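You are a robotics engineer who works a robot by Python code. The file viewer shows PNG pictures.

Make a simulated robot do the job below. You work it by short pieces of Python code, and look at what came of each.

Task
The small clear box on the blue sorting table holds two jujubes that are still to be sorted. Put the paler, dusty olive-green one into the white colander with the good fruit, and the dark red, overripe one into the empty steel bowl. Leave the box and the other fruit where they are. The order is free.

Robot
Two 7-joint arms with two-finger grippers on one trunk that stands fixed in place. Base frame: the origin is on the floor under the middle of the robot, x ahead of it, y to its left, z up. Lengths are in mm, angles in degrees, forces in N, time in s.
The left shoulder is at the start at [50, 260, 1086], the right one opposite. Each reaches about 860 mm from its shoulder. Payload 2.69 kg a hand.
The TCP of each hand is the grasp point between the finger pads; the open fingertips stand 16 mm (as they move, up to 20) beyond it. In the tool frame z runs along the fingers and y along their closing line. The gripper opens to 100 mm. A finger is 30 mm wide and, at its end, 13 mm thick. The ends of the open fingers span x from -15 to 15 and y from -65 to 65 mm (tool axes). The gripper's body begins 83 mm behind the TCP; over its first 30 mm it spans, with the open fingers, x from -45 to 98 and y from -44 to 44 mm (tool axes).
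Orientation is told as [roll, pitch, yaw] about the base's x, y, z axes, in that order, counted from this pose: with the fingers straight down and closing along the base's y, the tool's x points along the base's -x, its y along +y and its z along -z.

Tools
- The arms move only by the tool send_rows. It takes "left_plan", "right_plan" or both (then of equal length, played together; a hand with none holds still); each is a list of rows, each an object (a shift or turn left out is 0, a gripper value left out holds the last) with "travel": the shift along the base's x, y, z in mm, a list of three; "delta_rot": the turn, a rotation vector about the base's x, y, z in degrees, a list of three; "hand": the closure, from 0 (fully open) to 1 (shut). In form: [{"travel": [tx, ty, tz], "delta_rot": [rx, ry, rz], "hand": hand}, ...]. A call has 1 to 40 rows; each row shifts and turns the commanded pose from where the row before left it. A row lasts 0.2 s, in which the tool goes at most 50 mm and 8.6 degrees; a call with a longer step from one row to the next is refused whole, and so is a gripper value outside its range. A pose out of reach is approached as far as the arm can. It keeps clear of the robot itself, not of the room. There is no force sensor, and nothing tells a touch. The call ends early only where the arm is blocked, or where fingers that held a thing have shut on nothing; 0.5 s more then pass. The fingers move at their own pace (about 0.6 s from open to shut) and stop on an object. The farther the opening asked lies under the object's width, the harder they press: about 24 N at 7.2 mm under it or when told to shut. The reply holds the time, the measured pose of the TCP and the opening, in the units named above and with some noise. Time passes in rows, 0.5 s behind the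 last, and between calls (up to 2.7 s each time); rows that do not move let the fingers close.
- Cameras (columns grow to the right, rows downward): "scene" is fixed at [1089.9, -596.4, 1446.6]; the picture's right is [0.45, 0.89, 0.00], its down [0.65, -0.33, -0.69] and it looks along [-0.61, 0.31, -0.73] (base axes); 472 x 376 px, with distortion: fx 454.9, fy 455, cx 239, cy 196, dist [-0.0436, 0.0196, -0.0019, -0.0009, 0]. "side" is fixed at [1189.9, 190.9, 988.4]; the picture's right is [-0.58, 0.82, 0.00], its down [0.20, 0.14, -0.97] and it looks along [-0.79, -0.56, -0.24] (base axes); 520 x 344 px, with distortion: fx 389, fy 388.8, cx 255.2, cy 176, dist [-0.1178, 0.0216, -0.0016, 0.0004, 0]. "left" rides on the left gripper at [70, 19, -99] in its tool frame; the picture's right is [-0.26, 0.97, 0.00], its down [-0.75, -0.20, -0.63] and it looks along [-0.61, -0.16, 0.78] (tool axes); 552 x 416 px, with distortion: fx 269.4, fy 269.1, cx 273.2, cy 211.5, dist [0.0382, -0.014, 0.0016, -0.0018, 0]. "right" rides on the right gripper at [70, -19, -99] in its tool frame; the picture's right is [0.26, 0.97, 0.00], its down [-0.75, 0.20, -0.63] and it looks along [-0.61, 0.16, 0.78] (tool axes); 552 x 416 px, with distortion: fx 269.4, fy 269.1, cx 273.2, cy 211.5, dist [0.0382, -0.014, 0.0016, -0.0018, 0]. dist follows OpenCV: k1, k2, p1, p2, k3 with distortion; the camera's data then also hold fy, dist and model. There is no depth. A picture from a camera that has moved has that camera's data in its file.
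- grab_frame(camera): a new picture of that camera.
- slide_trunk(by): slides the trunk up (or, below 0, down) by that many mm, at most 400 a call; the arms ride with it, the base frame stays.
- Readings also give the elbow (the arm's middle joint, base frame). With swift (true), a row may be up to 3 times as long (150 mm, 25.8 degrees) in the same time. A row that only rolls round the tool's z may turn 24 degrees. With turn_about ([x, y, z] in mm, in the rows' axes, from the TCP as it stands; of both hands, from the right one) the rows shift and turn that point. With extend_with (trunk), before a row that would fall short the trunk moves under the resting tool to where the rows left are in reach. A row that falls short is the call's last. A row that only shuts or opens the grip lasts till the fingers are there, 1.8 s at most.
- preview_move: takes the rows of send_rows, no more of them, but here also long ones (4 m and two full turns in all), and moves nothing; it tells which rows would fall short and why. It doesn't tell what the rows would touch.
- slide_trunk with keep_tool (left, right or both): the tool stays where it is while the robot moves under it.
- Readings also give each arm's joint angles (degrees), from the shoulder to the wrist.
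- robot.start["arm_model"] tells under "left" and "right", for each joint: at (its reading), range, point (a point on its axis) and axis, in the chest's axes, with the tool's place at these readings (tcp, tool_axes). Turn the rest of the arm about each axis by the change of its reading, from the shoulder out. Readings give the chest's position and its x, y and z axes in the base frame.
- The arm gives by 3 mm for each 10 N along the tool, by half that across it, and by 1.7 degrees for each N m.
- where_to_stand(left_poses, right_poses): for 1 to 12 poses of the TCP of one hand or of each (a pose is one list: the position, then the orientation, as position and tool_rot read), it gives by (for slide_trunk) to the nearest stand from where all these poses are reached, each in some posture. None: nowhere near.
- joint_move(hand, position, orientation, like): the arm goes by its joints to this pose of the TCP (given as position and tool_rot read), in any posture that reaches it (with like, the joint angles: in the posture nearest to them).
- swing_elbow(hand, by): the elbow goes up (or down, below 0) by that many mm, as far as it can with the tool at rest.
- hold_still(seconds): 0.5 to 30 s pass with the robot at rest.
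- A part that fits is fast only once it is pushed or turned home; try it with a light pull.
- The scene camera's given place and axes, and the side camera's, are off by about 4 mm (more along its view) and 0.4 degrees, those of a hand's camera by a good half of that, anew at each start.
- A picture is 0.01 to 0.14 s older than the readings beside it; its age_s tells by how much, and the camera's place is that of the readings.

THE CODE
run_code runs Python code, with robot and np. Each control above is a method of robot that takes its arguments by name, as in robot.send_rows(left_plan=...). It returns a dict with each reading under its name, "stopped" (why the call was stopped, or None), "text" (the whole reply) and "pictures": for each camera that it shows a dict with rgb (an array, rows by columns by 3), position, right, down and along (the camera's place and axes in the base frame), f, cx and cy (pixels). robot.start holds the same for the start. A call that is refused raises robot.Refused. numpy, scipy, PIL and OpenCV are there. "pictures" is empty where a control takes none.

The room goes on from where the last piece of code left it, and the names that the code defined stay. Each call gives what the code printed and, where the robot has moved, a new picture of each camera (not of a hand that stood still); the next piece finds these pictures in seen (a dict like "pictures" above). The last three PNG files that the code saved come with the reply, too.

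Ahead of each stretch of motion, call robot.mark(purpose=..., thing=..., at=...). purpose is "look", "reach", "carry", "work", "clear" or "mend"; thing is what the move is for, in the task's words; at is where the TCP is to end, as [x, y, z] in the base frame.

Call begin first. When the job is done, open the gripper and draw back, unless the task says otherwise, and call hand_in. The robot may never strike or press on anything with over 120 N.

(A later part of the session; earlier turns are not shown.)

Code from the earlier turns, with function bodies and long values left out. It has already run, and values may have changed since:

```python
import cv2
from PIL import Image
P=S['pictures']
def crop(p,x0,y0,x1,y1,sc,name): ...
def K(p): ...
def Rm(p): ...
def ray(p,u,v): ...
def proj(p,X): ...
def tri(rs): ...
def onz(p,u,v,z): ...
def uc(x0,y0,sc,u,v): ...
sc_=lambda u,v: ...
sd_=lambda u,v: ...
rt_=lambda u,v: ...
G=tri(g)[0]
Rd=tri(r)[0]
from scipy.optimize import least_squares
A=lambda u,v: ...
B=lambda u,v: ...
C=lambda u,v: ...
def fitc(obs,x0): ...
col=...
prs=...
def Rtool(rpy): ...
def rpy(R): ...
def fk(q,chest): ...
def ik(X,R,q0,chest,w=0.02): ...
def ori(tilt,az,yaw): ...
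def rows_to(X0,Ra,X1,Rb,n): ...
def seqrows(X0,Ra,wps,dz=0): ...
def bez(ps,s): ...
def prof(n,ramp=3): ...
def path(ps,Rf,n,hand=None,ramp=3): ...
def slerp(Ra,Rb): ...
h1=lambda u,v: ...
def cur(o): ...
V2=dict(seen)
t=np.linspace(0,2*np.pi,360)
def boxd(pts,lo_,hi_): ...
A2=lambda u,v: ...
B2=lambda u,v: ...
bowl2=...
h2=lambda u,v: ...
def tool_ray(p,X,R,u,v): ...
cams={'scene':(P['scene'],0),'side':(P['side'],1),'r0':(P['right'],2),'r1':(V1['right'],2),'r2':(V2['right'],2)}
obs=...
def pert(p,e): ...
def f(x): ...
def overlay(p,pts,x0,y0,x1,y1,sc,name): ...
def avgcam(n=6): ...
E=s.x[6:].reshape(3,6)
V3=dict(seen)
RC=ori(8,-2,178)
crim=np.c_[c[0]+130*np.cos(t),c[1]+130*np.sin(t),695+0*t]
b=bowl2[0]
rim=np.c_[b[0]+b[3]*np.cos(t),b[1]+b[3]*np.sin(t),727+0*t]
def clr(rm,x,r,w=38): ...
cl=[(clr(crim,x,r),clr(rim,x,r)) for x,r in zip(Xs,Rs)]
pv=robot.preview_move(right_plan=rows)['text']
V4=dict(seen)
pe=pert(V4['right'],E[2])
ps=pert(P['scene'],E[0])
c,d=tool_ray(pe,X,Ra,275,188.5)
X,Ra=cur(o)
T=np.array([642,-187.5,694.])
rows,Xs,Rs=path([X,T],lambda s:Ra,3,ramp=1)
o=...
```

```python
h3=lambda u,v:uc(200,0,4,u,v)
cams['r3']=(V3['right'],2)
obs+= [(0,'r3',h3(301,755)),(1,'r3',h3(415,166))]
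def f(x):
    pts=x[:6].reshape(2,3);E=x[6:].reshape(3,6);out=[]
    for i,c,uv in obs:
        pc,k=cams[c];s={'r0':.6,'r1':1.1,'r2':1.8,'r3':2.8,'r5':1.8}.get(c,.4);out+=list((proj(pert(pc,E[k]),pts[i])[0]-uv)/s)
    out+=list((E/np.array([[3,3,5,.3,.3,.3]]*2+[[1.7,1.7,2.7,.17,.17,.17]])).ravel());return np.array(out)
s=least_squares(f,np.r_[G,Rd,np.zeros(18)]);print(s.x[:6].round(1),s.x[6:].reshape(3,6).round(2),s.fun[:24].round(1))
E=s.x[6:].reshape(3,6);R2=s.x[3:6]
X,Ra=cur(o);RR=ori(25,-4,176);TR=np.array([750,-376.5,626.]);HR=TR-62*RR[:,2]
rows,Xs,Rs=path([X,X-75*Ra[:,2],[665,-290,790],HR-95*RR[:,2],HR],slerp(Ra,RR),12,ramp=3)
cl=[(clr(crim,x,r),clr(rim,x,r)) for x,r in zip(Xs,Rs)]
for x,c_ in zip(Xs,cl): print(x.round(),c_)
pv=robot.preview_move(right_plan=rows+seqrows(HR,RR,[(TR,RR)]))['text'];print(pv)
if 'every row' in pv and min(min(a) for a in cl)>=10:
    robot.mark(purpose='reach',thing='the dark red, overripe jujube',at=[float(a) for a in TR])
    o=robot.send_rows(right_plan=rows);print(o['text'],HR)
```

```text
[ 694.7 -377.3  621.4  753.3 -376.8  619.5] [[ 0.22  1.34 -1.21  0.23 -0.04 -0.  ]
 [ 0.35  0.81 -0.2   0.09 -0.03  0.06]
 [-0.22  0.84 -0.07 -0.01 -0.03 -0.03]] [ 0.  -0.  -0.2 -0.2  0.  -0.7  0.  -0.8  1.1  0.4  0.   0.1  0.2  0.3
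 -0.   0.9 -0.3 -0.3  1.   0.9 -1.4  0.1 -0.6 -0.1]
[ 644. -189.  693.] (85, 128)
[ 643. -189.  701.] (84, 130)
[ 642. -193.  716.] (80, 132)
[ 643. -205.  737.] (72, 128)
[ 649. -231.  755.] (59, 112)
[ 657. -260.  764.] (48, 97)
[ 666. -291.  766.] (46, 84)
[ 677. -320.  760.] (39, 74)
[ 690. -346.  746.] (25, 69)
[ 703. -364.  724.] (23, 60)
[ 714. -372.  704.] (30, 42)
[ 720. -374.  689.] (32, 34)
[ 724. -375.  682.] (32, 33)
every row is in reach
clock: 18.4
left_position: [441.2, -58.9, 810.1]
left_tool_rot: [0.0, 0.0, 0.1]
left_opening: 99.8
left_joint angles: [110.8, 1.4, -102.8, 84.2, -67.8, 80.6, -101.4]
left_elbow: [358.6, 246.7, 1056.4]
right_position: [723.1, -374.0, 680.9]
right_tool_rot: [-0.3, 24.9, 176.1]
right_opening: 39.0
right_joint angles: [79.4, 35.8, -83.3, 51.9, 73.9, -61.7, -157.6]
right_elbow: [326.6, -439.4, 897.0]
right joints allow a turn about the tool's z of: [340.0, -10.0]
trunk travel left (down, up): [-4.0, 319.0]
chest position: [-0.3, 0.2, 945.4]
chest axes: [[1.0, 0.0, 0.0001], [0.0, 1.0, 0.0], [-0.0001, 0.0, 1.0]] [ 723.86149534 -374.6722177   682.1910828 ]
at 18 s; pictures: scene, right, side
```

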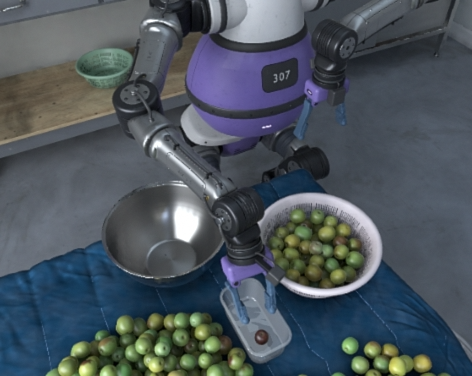

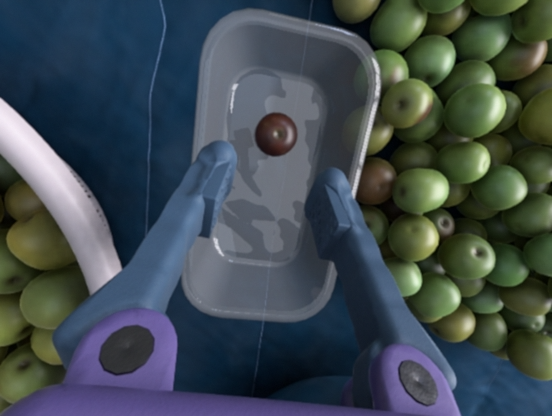

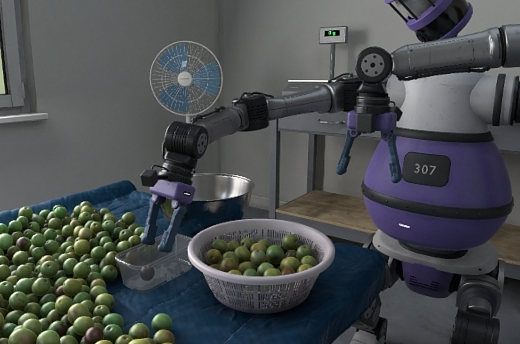

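```python
V5=dict(seen);im=V5['right']['rgb'].astype(float)
sub=im[105:165,248:305];m=((sub[...,0]-sub[...,2])>0)|(sub.sum(2)<140)
cn=max(cv2.findContours(m.astype('uint8'),cv2.RETR_EXTERNAL,cv2.CHAIN_APPROX_NONE)[0],key=cv2.contourArea)
el=cv2.fitEllipse(cn);uv=(el[0][0]+248,el[0][1]+105);print(uv,el[1])
cams['r5']=(V5['right'],2);obs+=[(1,'r5',uv)]
s=least_squares(f,np.r_[G,Rd,np.zeros(18)]);print(s.x[:6].round(1),s.fun[:26].round(1))
E=s.x[6:].reshape(3,6);R2=s.x[3:6];pe=pert(V5['right'],E[2])
X,Ra=cur(o);print(onz(pe,*uv,R2[2]),'cam in tool',(V5['right']['position']-X)@Ra,'red in tool',(onz(pe,*uv,R2[2])-X)@Ra)
crop(V5['right'],170,0,400,330,3,'a.png')
```

```text
(276.2263641357422, 133.94206619262695) (41.20201873779297, 43.009098052978516)
[ 694.7 -377.3  621.4  753.2 -376.9  619.6] [ 0.  -0.  -0.1 -0.2  0.  -0.7  0.1 -0.8  1.1  0.4 -0.   0.1  0.2  0.2
 -0.   0.9 -0.2 -0.3  1.1  0.9 -1.4  0.1 -0.5 -0.1 -0.4 -0.1]
[ 753.2268439  -377.31831963  619.56047289] cam in tool [ 70.22980856 -18.75193835 -99.16046994] red in tool [ 1.64167211  1.61960795 68.38024084]
at 18 s; pictures: a.png
```

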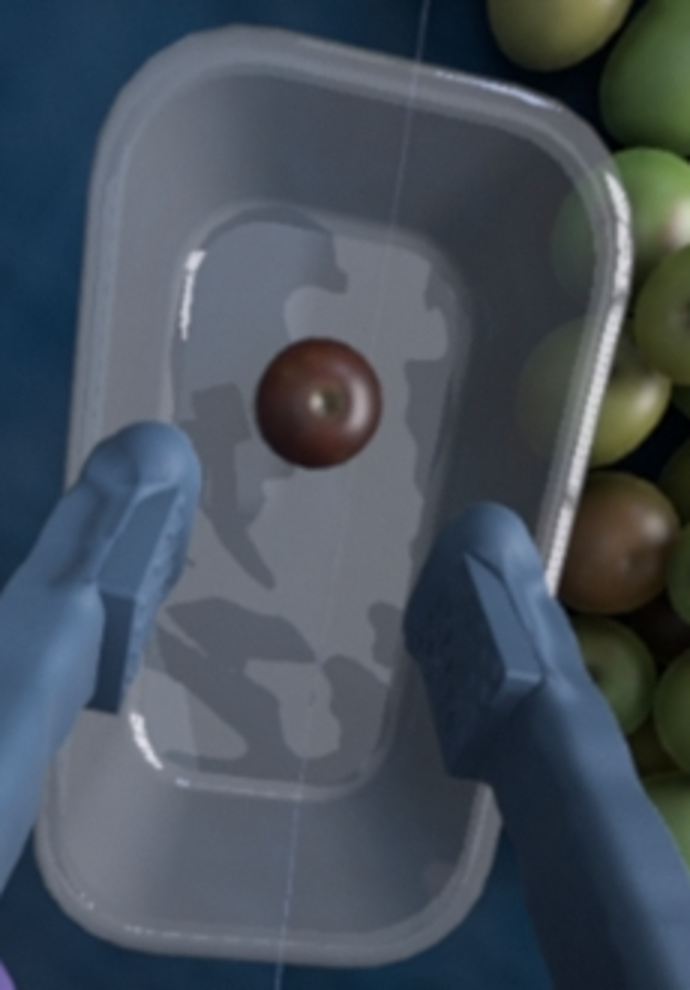

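```python
X,Ra=cur(o);T=X+np.array([26.8,-2.8,-54.8])
rows,Xs,Rs=path([X,T],lambda s:Ra,6,ramp=2)
pv=robot.preview_move(right_plan=rows)['text'];print(pv)
if 'every row' in pv:
    robot.mark(purpose='reach',thing='the dark red, overripe jujube',at=[float(a) for a in T])
    o=robot.send_rows(right_plan=rows+[{},{'hand':0.77}]);print(o['text'],T)
```

```text
every row is in reach
clock: 20.9
left_position: [441.3, -58.9, 810.1]
left_tool_rot: [0.0, 0.0, 0.1]
left_opening: 99.8
left_joint angles: [110.8, 1.4, -102.8, 84.2, -67.8, 80.6, -101.4]
left_elbow: [358.6, 246.7, 1056.4]
right_position: [751.3, -376.5, 625.9]
right_tool_rot: [-0.3, 25.0, 175.9]
right_opening: 26.5
right_joint angles: [75.3, 24.3, -80.6, 29.3, 76.4, -55.4, -169.6]
right_elbow: [349.9, -378.7, 870.8]
right joints allow a turn about the tool's z of: [340.0, 0.0]
trunk travel left (down, up): [-4.0, 319.0]
chest position: [-0.2, 0.2, 945.4]
chest axes: [[1.0, 0.0, 0.0], [0.0, 1.0, 0.0], [0.0, 0.0, 1.0]] [ 749.9 -376.8  626.1]
at 21 s; pictures: scene, right, side
```

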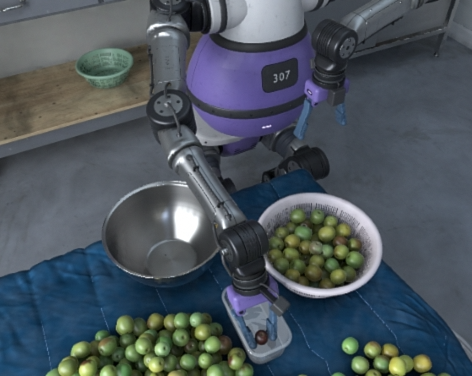

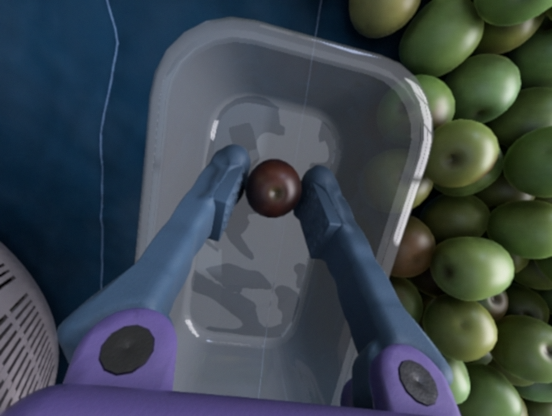

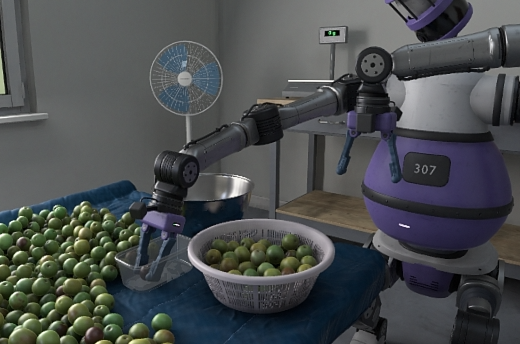

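```python
V6=dict(seen)
X,Ra=cur(o);RB=ori(6,-4,176);T=np.array([484,-463,705.])
rows,Xs,Rs=path([X,X+[-50,0,150],[650,-385,830],[480,-463,850],T],slerp(Ra,RB),17,ramp=3)
cl=[(clr(crim,x,r),clr(rim,x,r)) for x,r in zip(Xs,Rs)]
for x,c_ in zip(Xs,cl): print(x.round(),c_)
pv=robot.preview_move(right_plan=rows+seqrows(T,RB,[([485,-463,630],RB)]))['text'];print(pv)
if 'every row' in pv and min(min(a) for a in cl[3:])>=10:
    robot.mark(purpose='carry',thing='the dark red jujube into the steel bowl',at=[485,-463,631])
    o=robot.send_rows(right_plan=rows);print(o['text'],T)
```

```text
[ 751. -376.  626.] (15, 34)
[ 749. -377.  633.] (16, 35)
[ 744. -377.  648.] (19, 38)
[ 735. -377.  670.] (37, 41)
[ 722. -378.  699.] (38, 45)
[ 707. -380.  726.] (39, 64)
[ 689. -384.  751.] (47, 58)
[ 667. -390.  773.] (64, 43)
[ 642. -398.  790.] (82, 39)
[ 614. -407.  802.] (99, 49)
[ 585. -418.  807.] (114, 56)
[ 556. -430.  805.] (126, 63)
[ 529. -442.  796.] (135, 69)
[ 506. -452.  777.] (141, 78)
[ 491. -459.  751.] (144, 85)
[ 485. -462.  728.] (145, 86)
[ 484. -463.  713.] (146, 84)
[ 484. -463.  705.] (146, 79)
every row is in reach
clock: 24.7
left_position: [441.3, -58.9, 810.0]
left_tool_rot: [0.0, 0.0, 0.1]
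left_opening: 99.8
left_joint angles: [110.8, 1.4, -102.8, 84.2, -67.8, 80.7, -101.4]
left_elbow: [358.6, 246.7, 1056.4]
right_position: [482.4, -463.6, 706.1]
right_tool_rot: [0.0, 5.7, 175.7]
right_opening: 26.5
right_joint angles: [79.5, 73.6, -83.3, 97.2, 83.9, -81.9, -152.0]
right_elbow: [162.7, -571.8, 930.2]
right joints allow a turn about the tool's z of: [320.0, -20.0]
trunk travel left (down, up): [-4.0, 319.0]
chest position: [-0.2, 0.2, 945.2]
chest axes: [[1.0, 0.0, 0.0], [0.0, 1.0, 0.0], [0.0, 0.0, 1.0]] [ 484. -463.  705.]
at 25 s; pictures: scene, right, side
```

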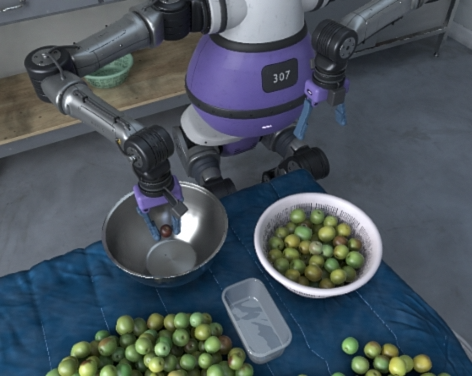

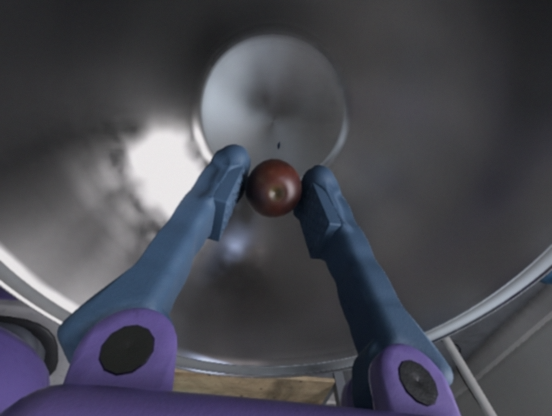

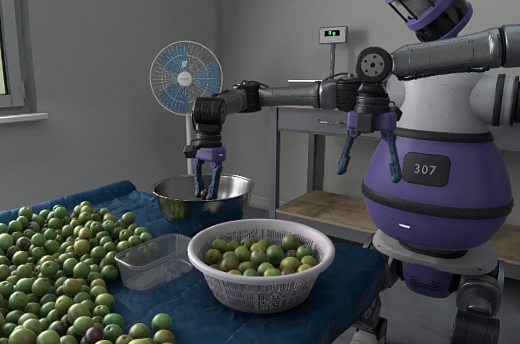

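```python
V7=dict(seen);pe=pert(V7['right'],E[2]);ps=pert(V2['scene'],E[0])
print('speck',tri([ray(pe,278.7,145.7),ray(ps,*A2(422,380))]))
print('centre',tri([ray(pe,272,112),ray(ps,*A2(446,400))]))
ims=[np.array(Image.fromarray(v['scene']['rgb'][265:370,210:300].astype('uint8')).resize((90*4,105*4),Image.BICUBIC)) for v in (P,V5,V6,V7)]
for im in ims:
    for x in range(0,360,40): im[:,x]=(im[:,x]*0.6+np.array([255,255,0])*0.4)
    for y in range(0,420,40): im[y]=(im[y]*0.6+np.array([255,255,0])*0.4)
Image.fromarray(np.hstack(ims)).save('a.png')
```

```text
speck (array([ 469.21528058, -472.65804337,  597.19069469]), [0.4, 0.4])
centre (array([ 494.66274984, -464.25173685,  604.07367514]), [2.2, 2.2])
at 25 s; pictures: a.png
```

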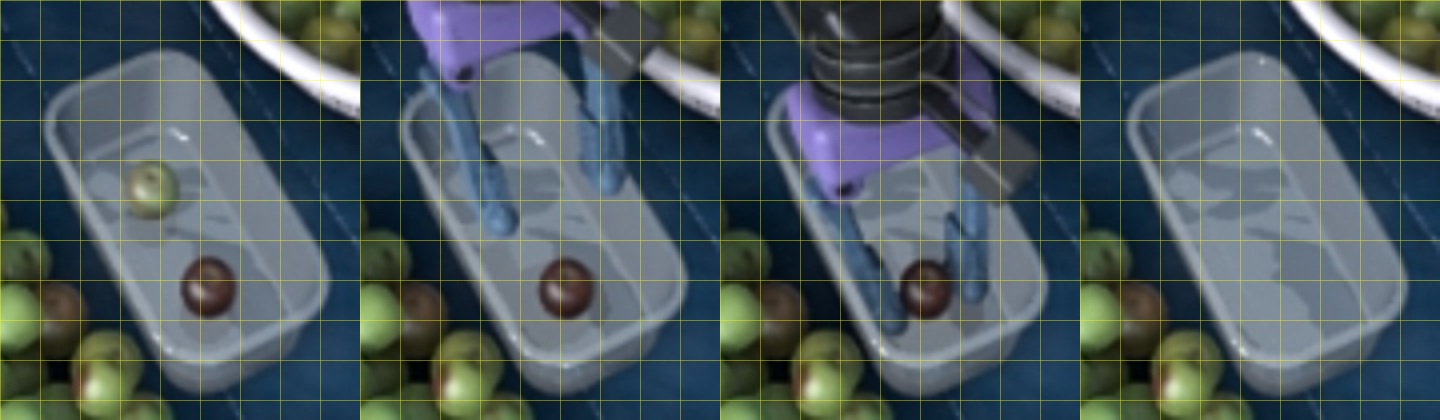

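```python
X,Ra=cur(o);T=np.array([489,-463.5,627.5])
rows,Xs,Rs=path([X,T],lambda s:Ra,6,ramp=2)
print([clr(rim,x,r) for x,r in zip(Xs,Rs)])
robot.mark(purpose='carry',thing='the dark red jujube into the steel bowl',at=[float(a) for a in T])
o=robot.send_rows(right_plan=rows);print(o['right_position'],o['right_opening'],o['stopped'])
if o['stopped'] is None:
    robot.mark(purpose='clear',thing='the dark red jujube in the steel bowl',at=[float(a) for a in T])
    o=robot.send_rows(right_plan=[{'hand':0.55}]);print(o['text'])
```

```text
[79, 75, 64, 48, 37, 34, 34]
[490.4, -462.0, 627.7] 26.5 None
clock: 26.9
left_position: [441.3, -58.8, 810.0]
left_tool_rot: [0.0, 0.0, 0.1]
left_opening: 99.8
left_joint angles: [110.8, 1.4, -102.8, 84.2, -67.8, 80.7, -101.4]
left_elbow: [358.6, 246.7, 1056.4]
right_position: [490.4, -462.1, 627.7]
right_tool_rot: [0.0, 5.7, 175.7]
right_opening: 44.7
right_joint angles: [74.3, 70.0, -89.4, 92.2, 81.1, -71.0, -152.1]
right_elbow: [174.8, -562.8, 907.9]
right joints allow a turn about the tool's z of: [320.0, -20.0]
trunk travel left (down, up): [-4.0, 319.0]
chest position: [-0.2, 0.2, 945.1]
chest axes: [[1.0, 0.0, 0.0], [0.0, 1.0, 0.0], [0.0, 0.0, 1.0]]
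at 27 s; pictures: scene, right, side
```

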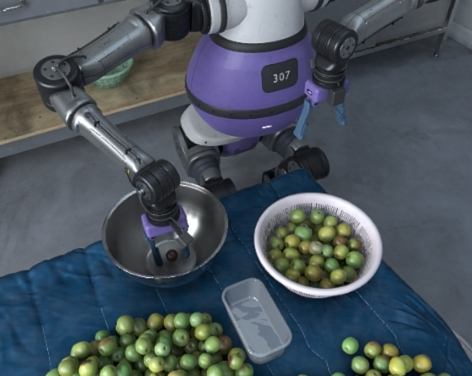

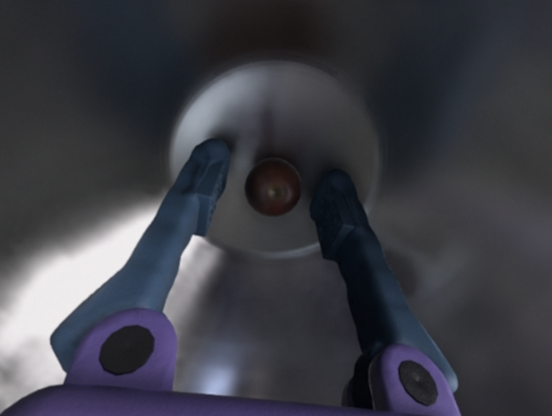

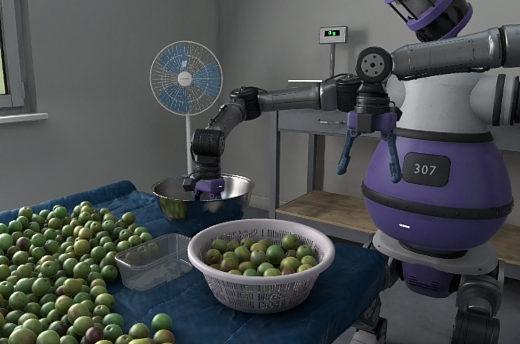

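```python
X,Ra=cur(o);T=np.array([478,-460,850.])
rows,Xs,Rs=path([X,T],lambda s:Ra,9,hand=lambda s:0.0 if s>0.35 else 0.55,ramp=2)
pv=robot.preview_move(right_plan=rows)['text'];print(pv)
if 'every row' in pv:
    robot.mark(purpose='clear',thing='the dark red jujube in the steel bowl',at=[float(a) for a in T])
    o=robot.send_rows(right_plan=rows);print(o['text'])
    fs=robot.grab_frame(camera='scene')['pictures']['scene']
    ims=[np.array(Image.fromarray(v['rgb'][170:376,50:450].astype('uint8')).resize((1200,618),Image.BICUBIC)) for v in (P['scene'],fs)]
    Image.fromarray(np.vstack(ims)).save('a.png')
```

```text
every row is in reach
clock: 29.2
left_position: [441.3, -58.9, 810.0]
left_tool_rot: [0.0, 0.0, 0.1]
left_opening: 99.8
left_joint angles: [110.7, 1.4, -102.8, 84.2, -67.8, 80.6, -101.3]
left_elbow: [363.3, 246.9, 1056.4]
right_position: [478.0, -462.7, 850.7]
right_tool_rot: [-0.1, 5.9, 175.8]
right_opening: 100.0
right_joint angles: [94.6, 72.0, -77.5, 95.5, 90.4, -101.4, -152.4]
right_elbow: [169.2, -566.0, 962.4]
right joints allow a turn about the tool's z of: [320.0, -20.0]
trunk travel left (down, up): [-4.0, 319.0]
chest position: [-0.1, 0.2, 945.8]
chest axes: [[1.0, 0.0, -0.0001], [0.0, 1.0, 0.0001], [0.0001, -0.0001, 1.0]]
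at 29 s; pictures: scene, right, side, a.png
```

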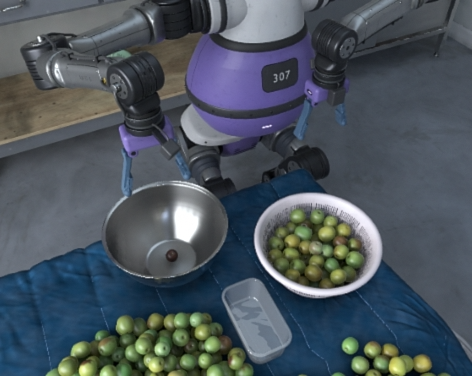

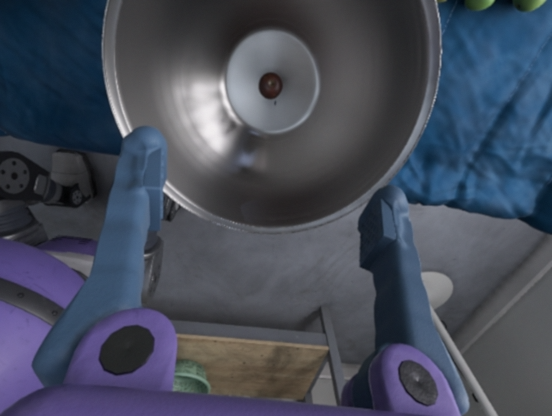

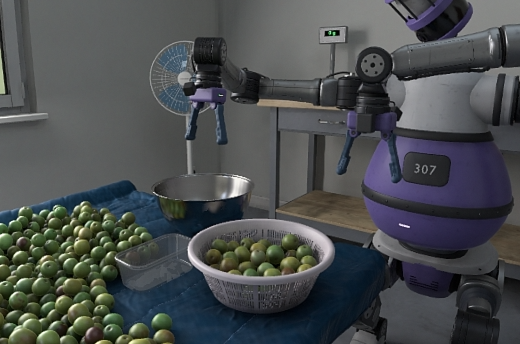

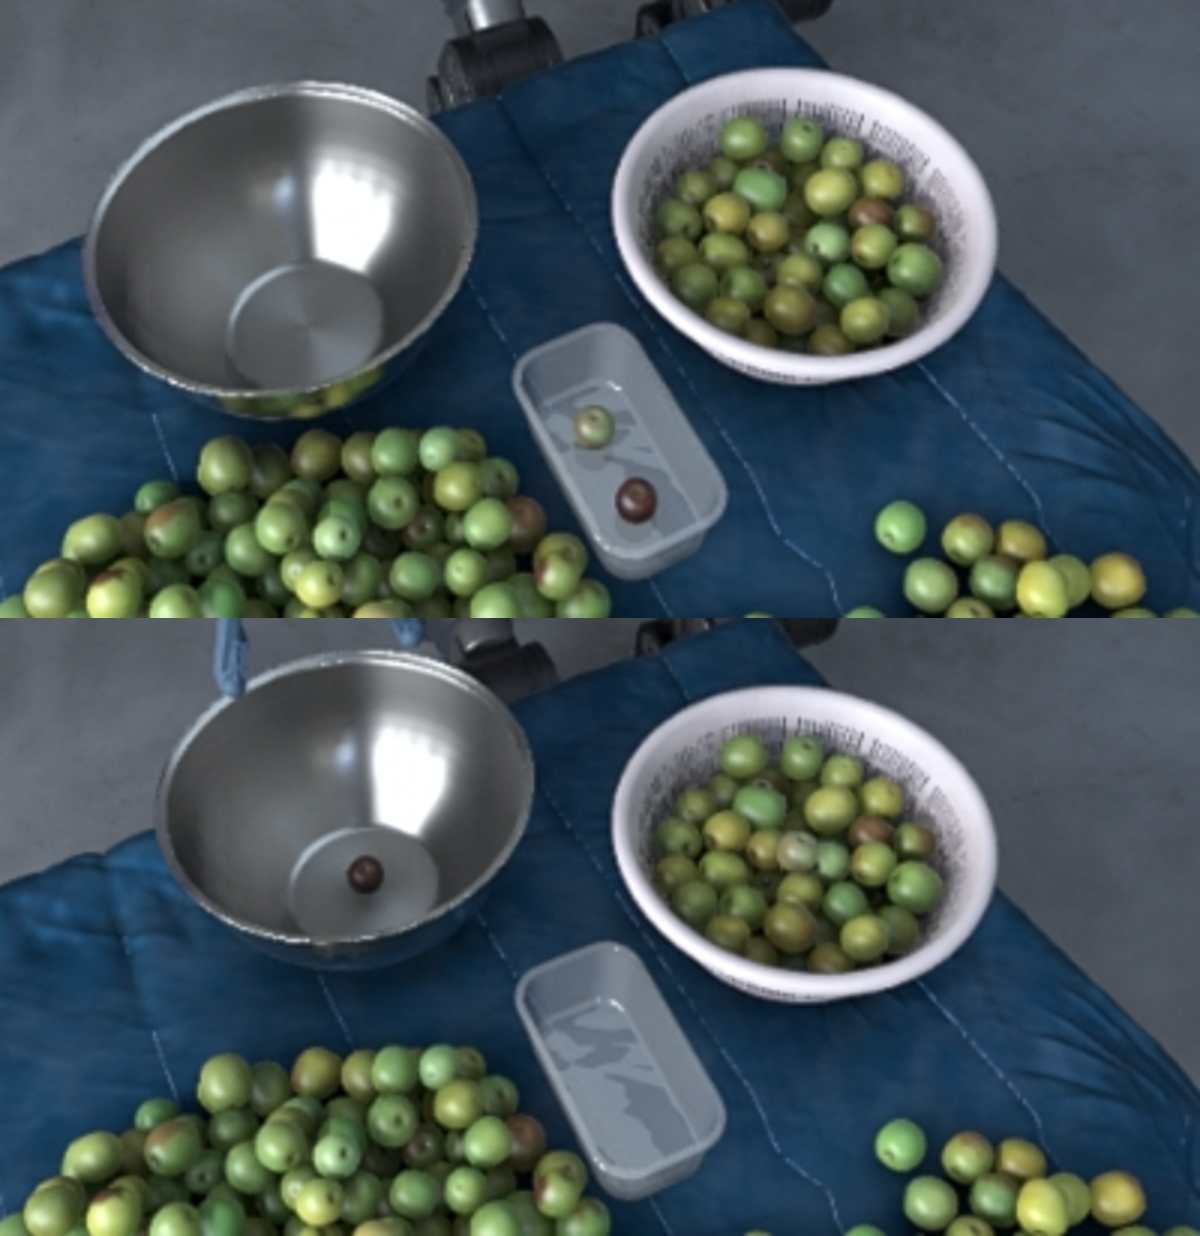

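Request:
hand_in()

```text
Handed in.
```

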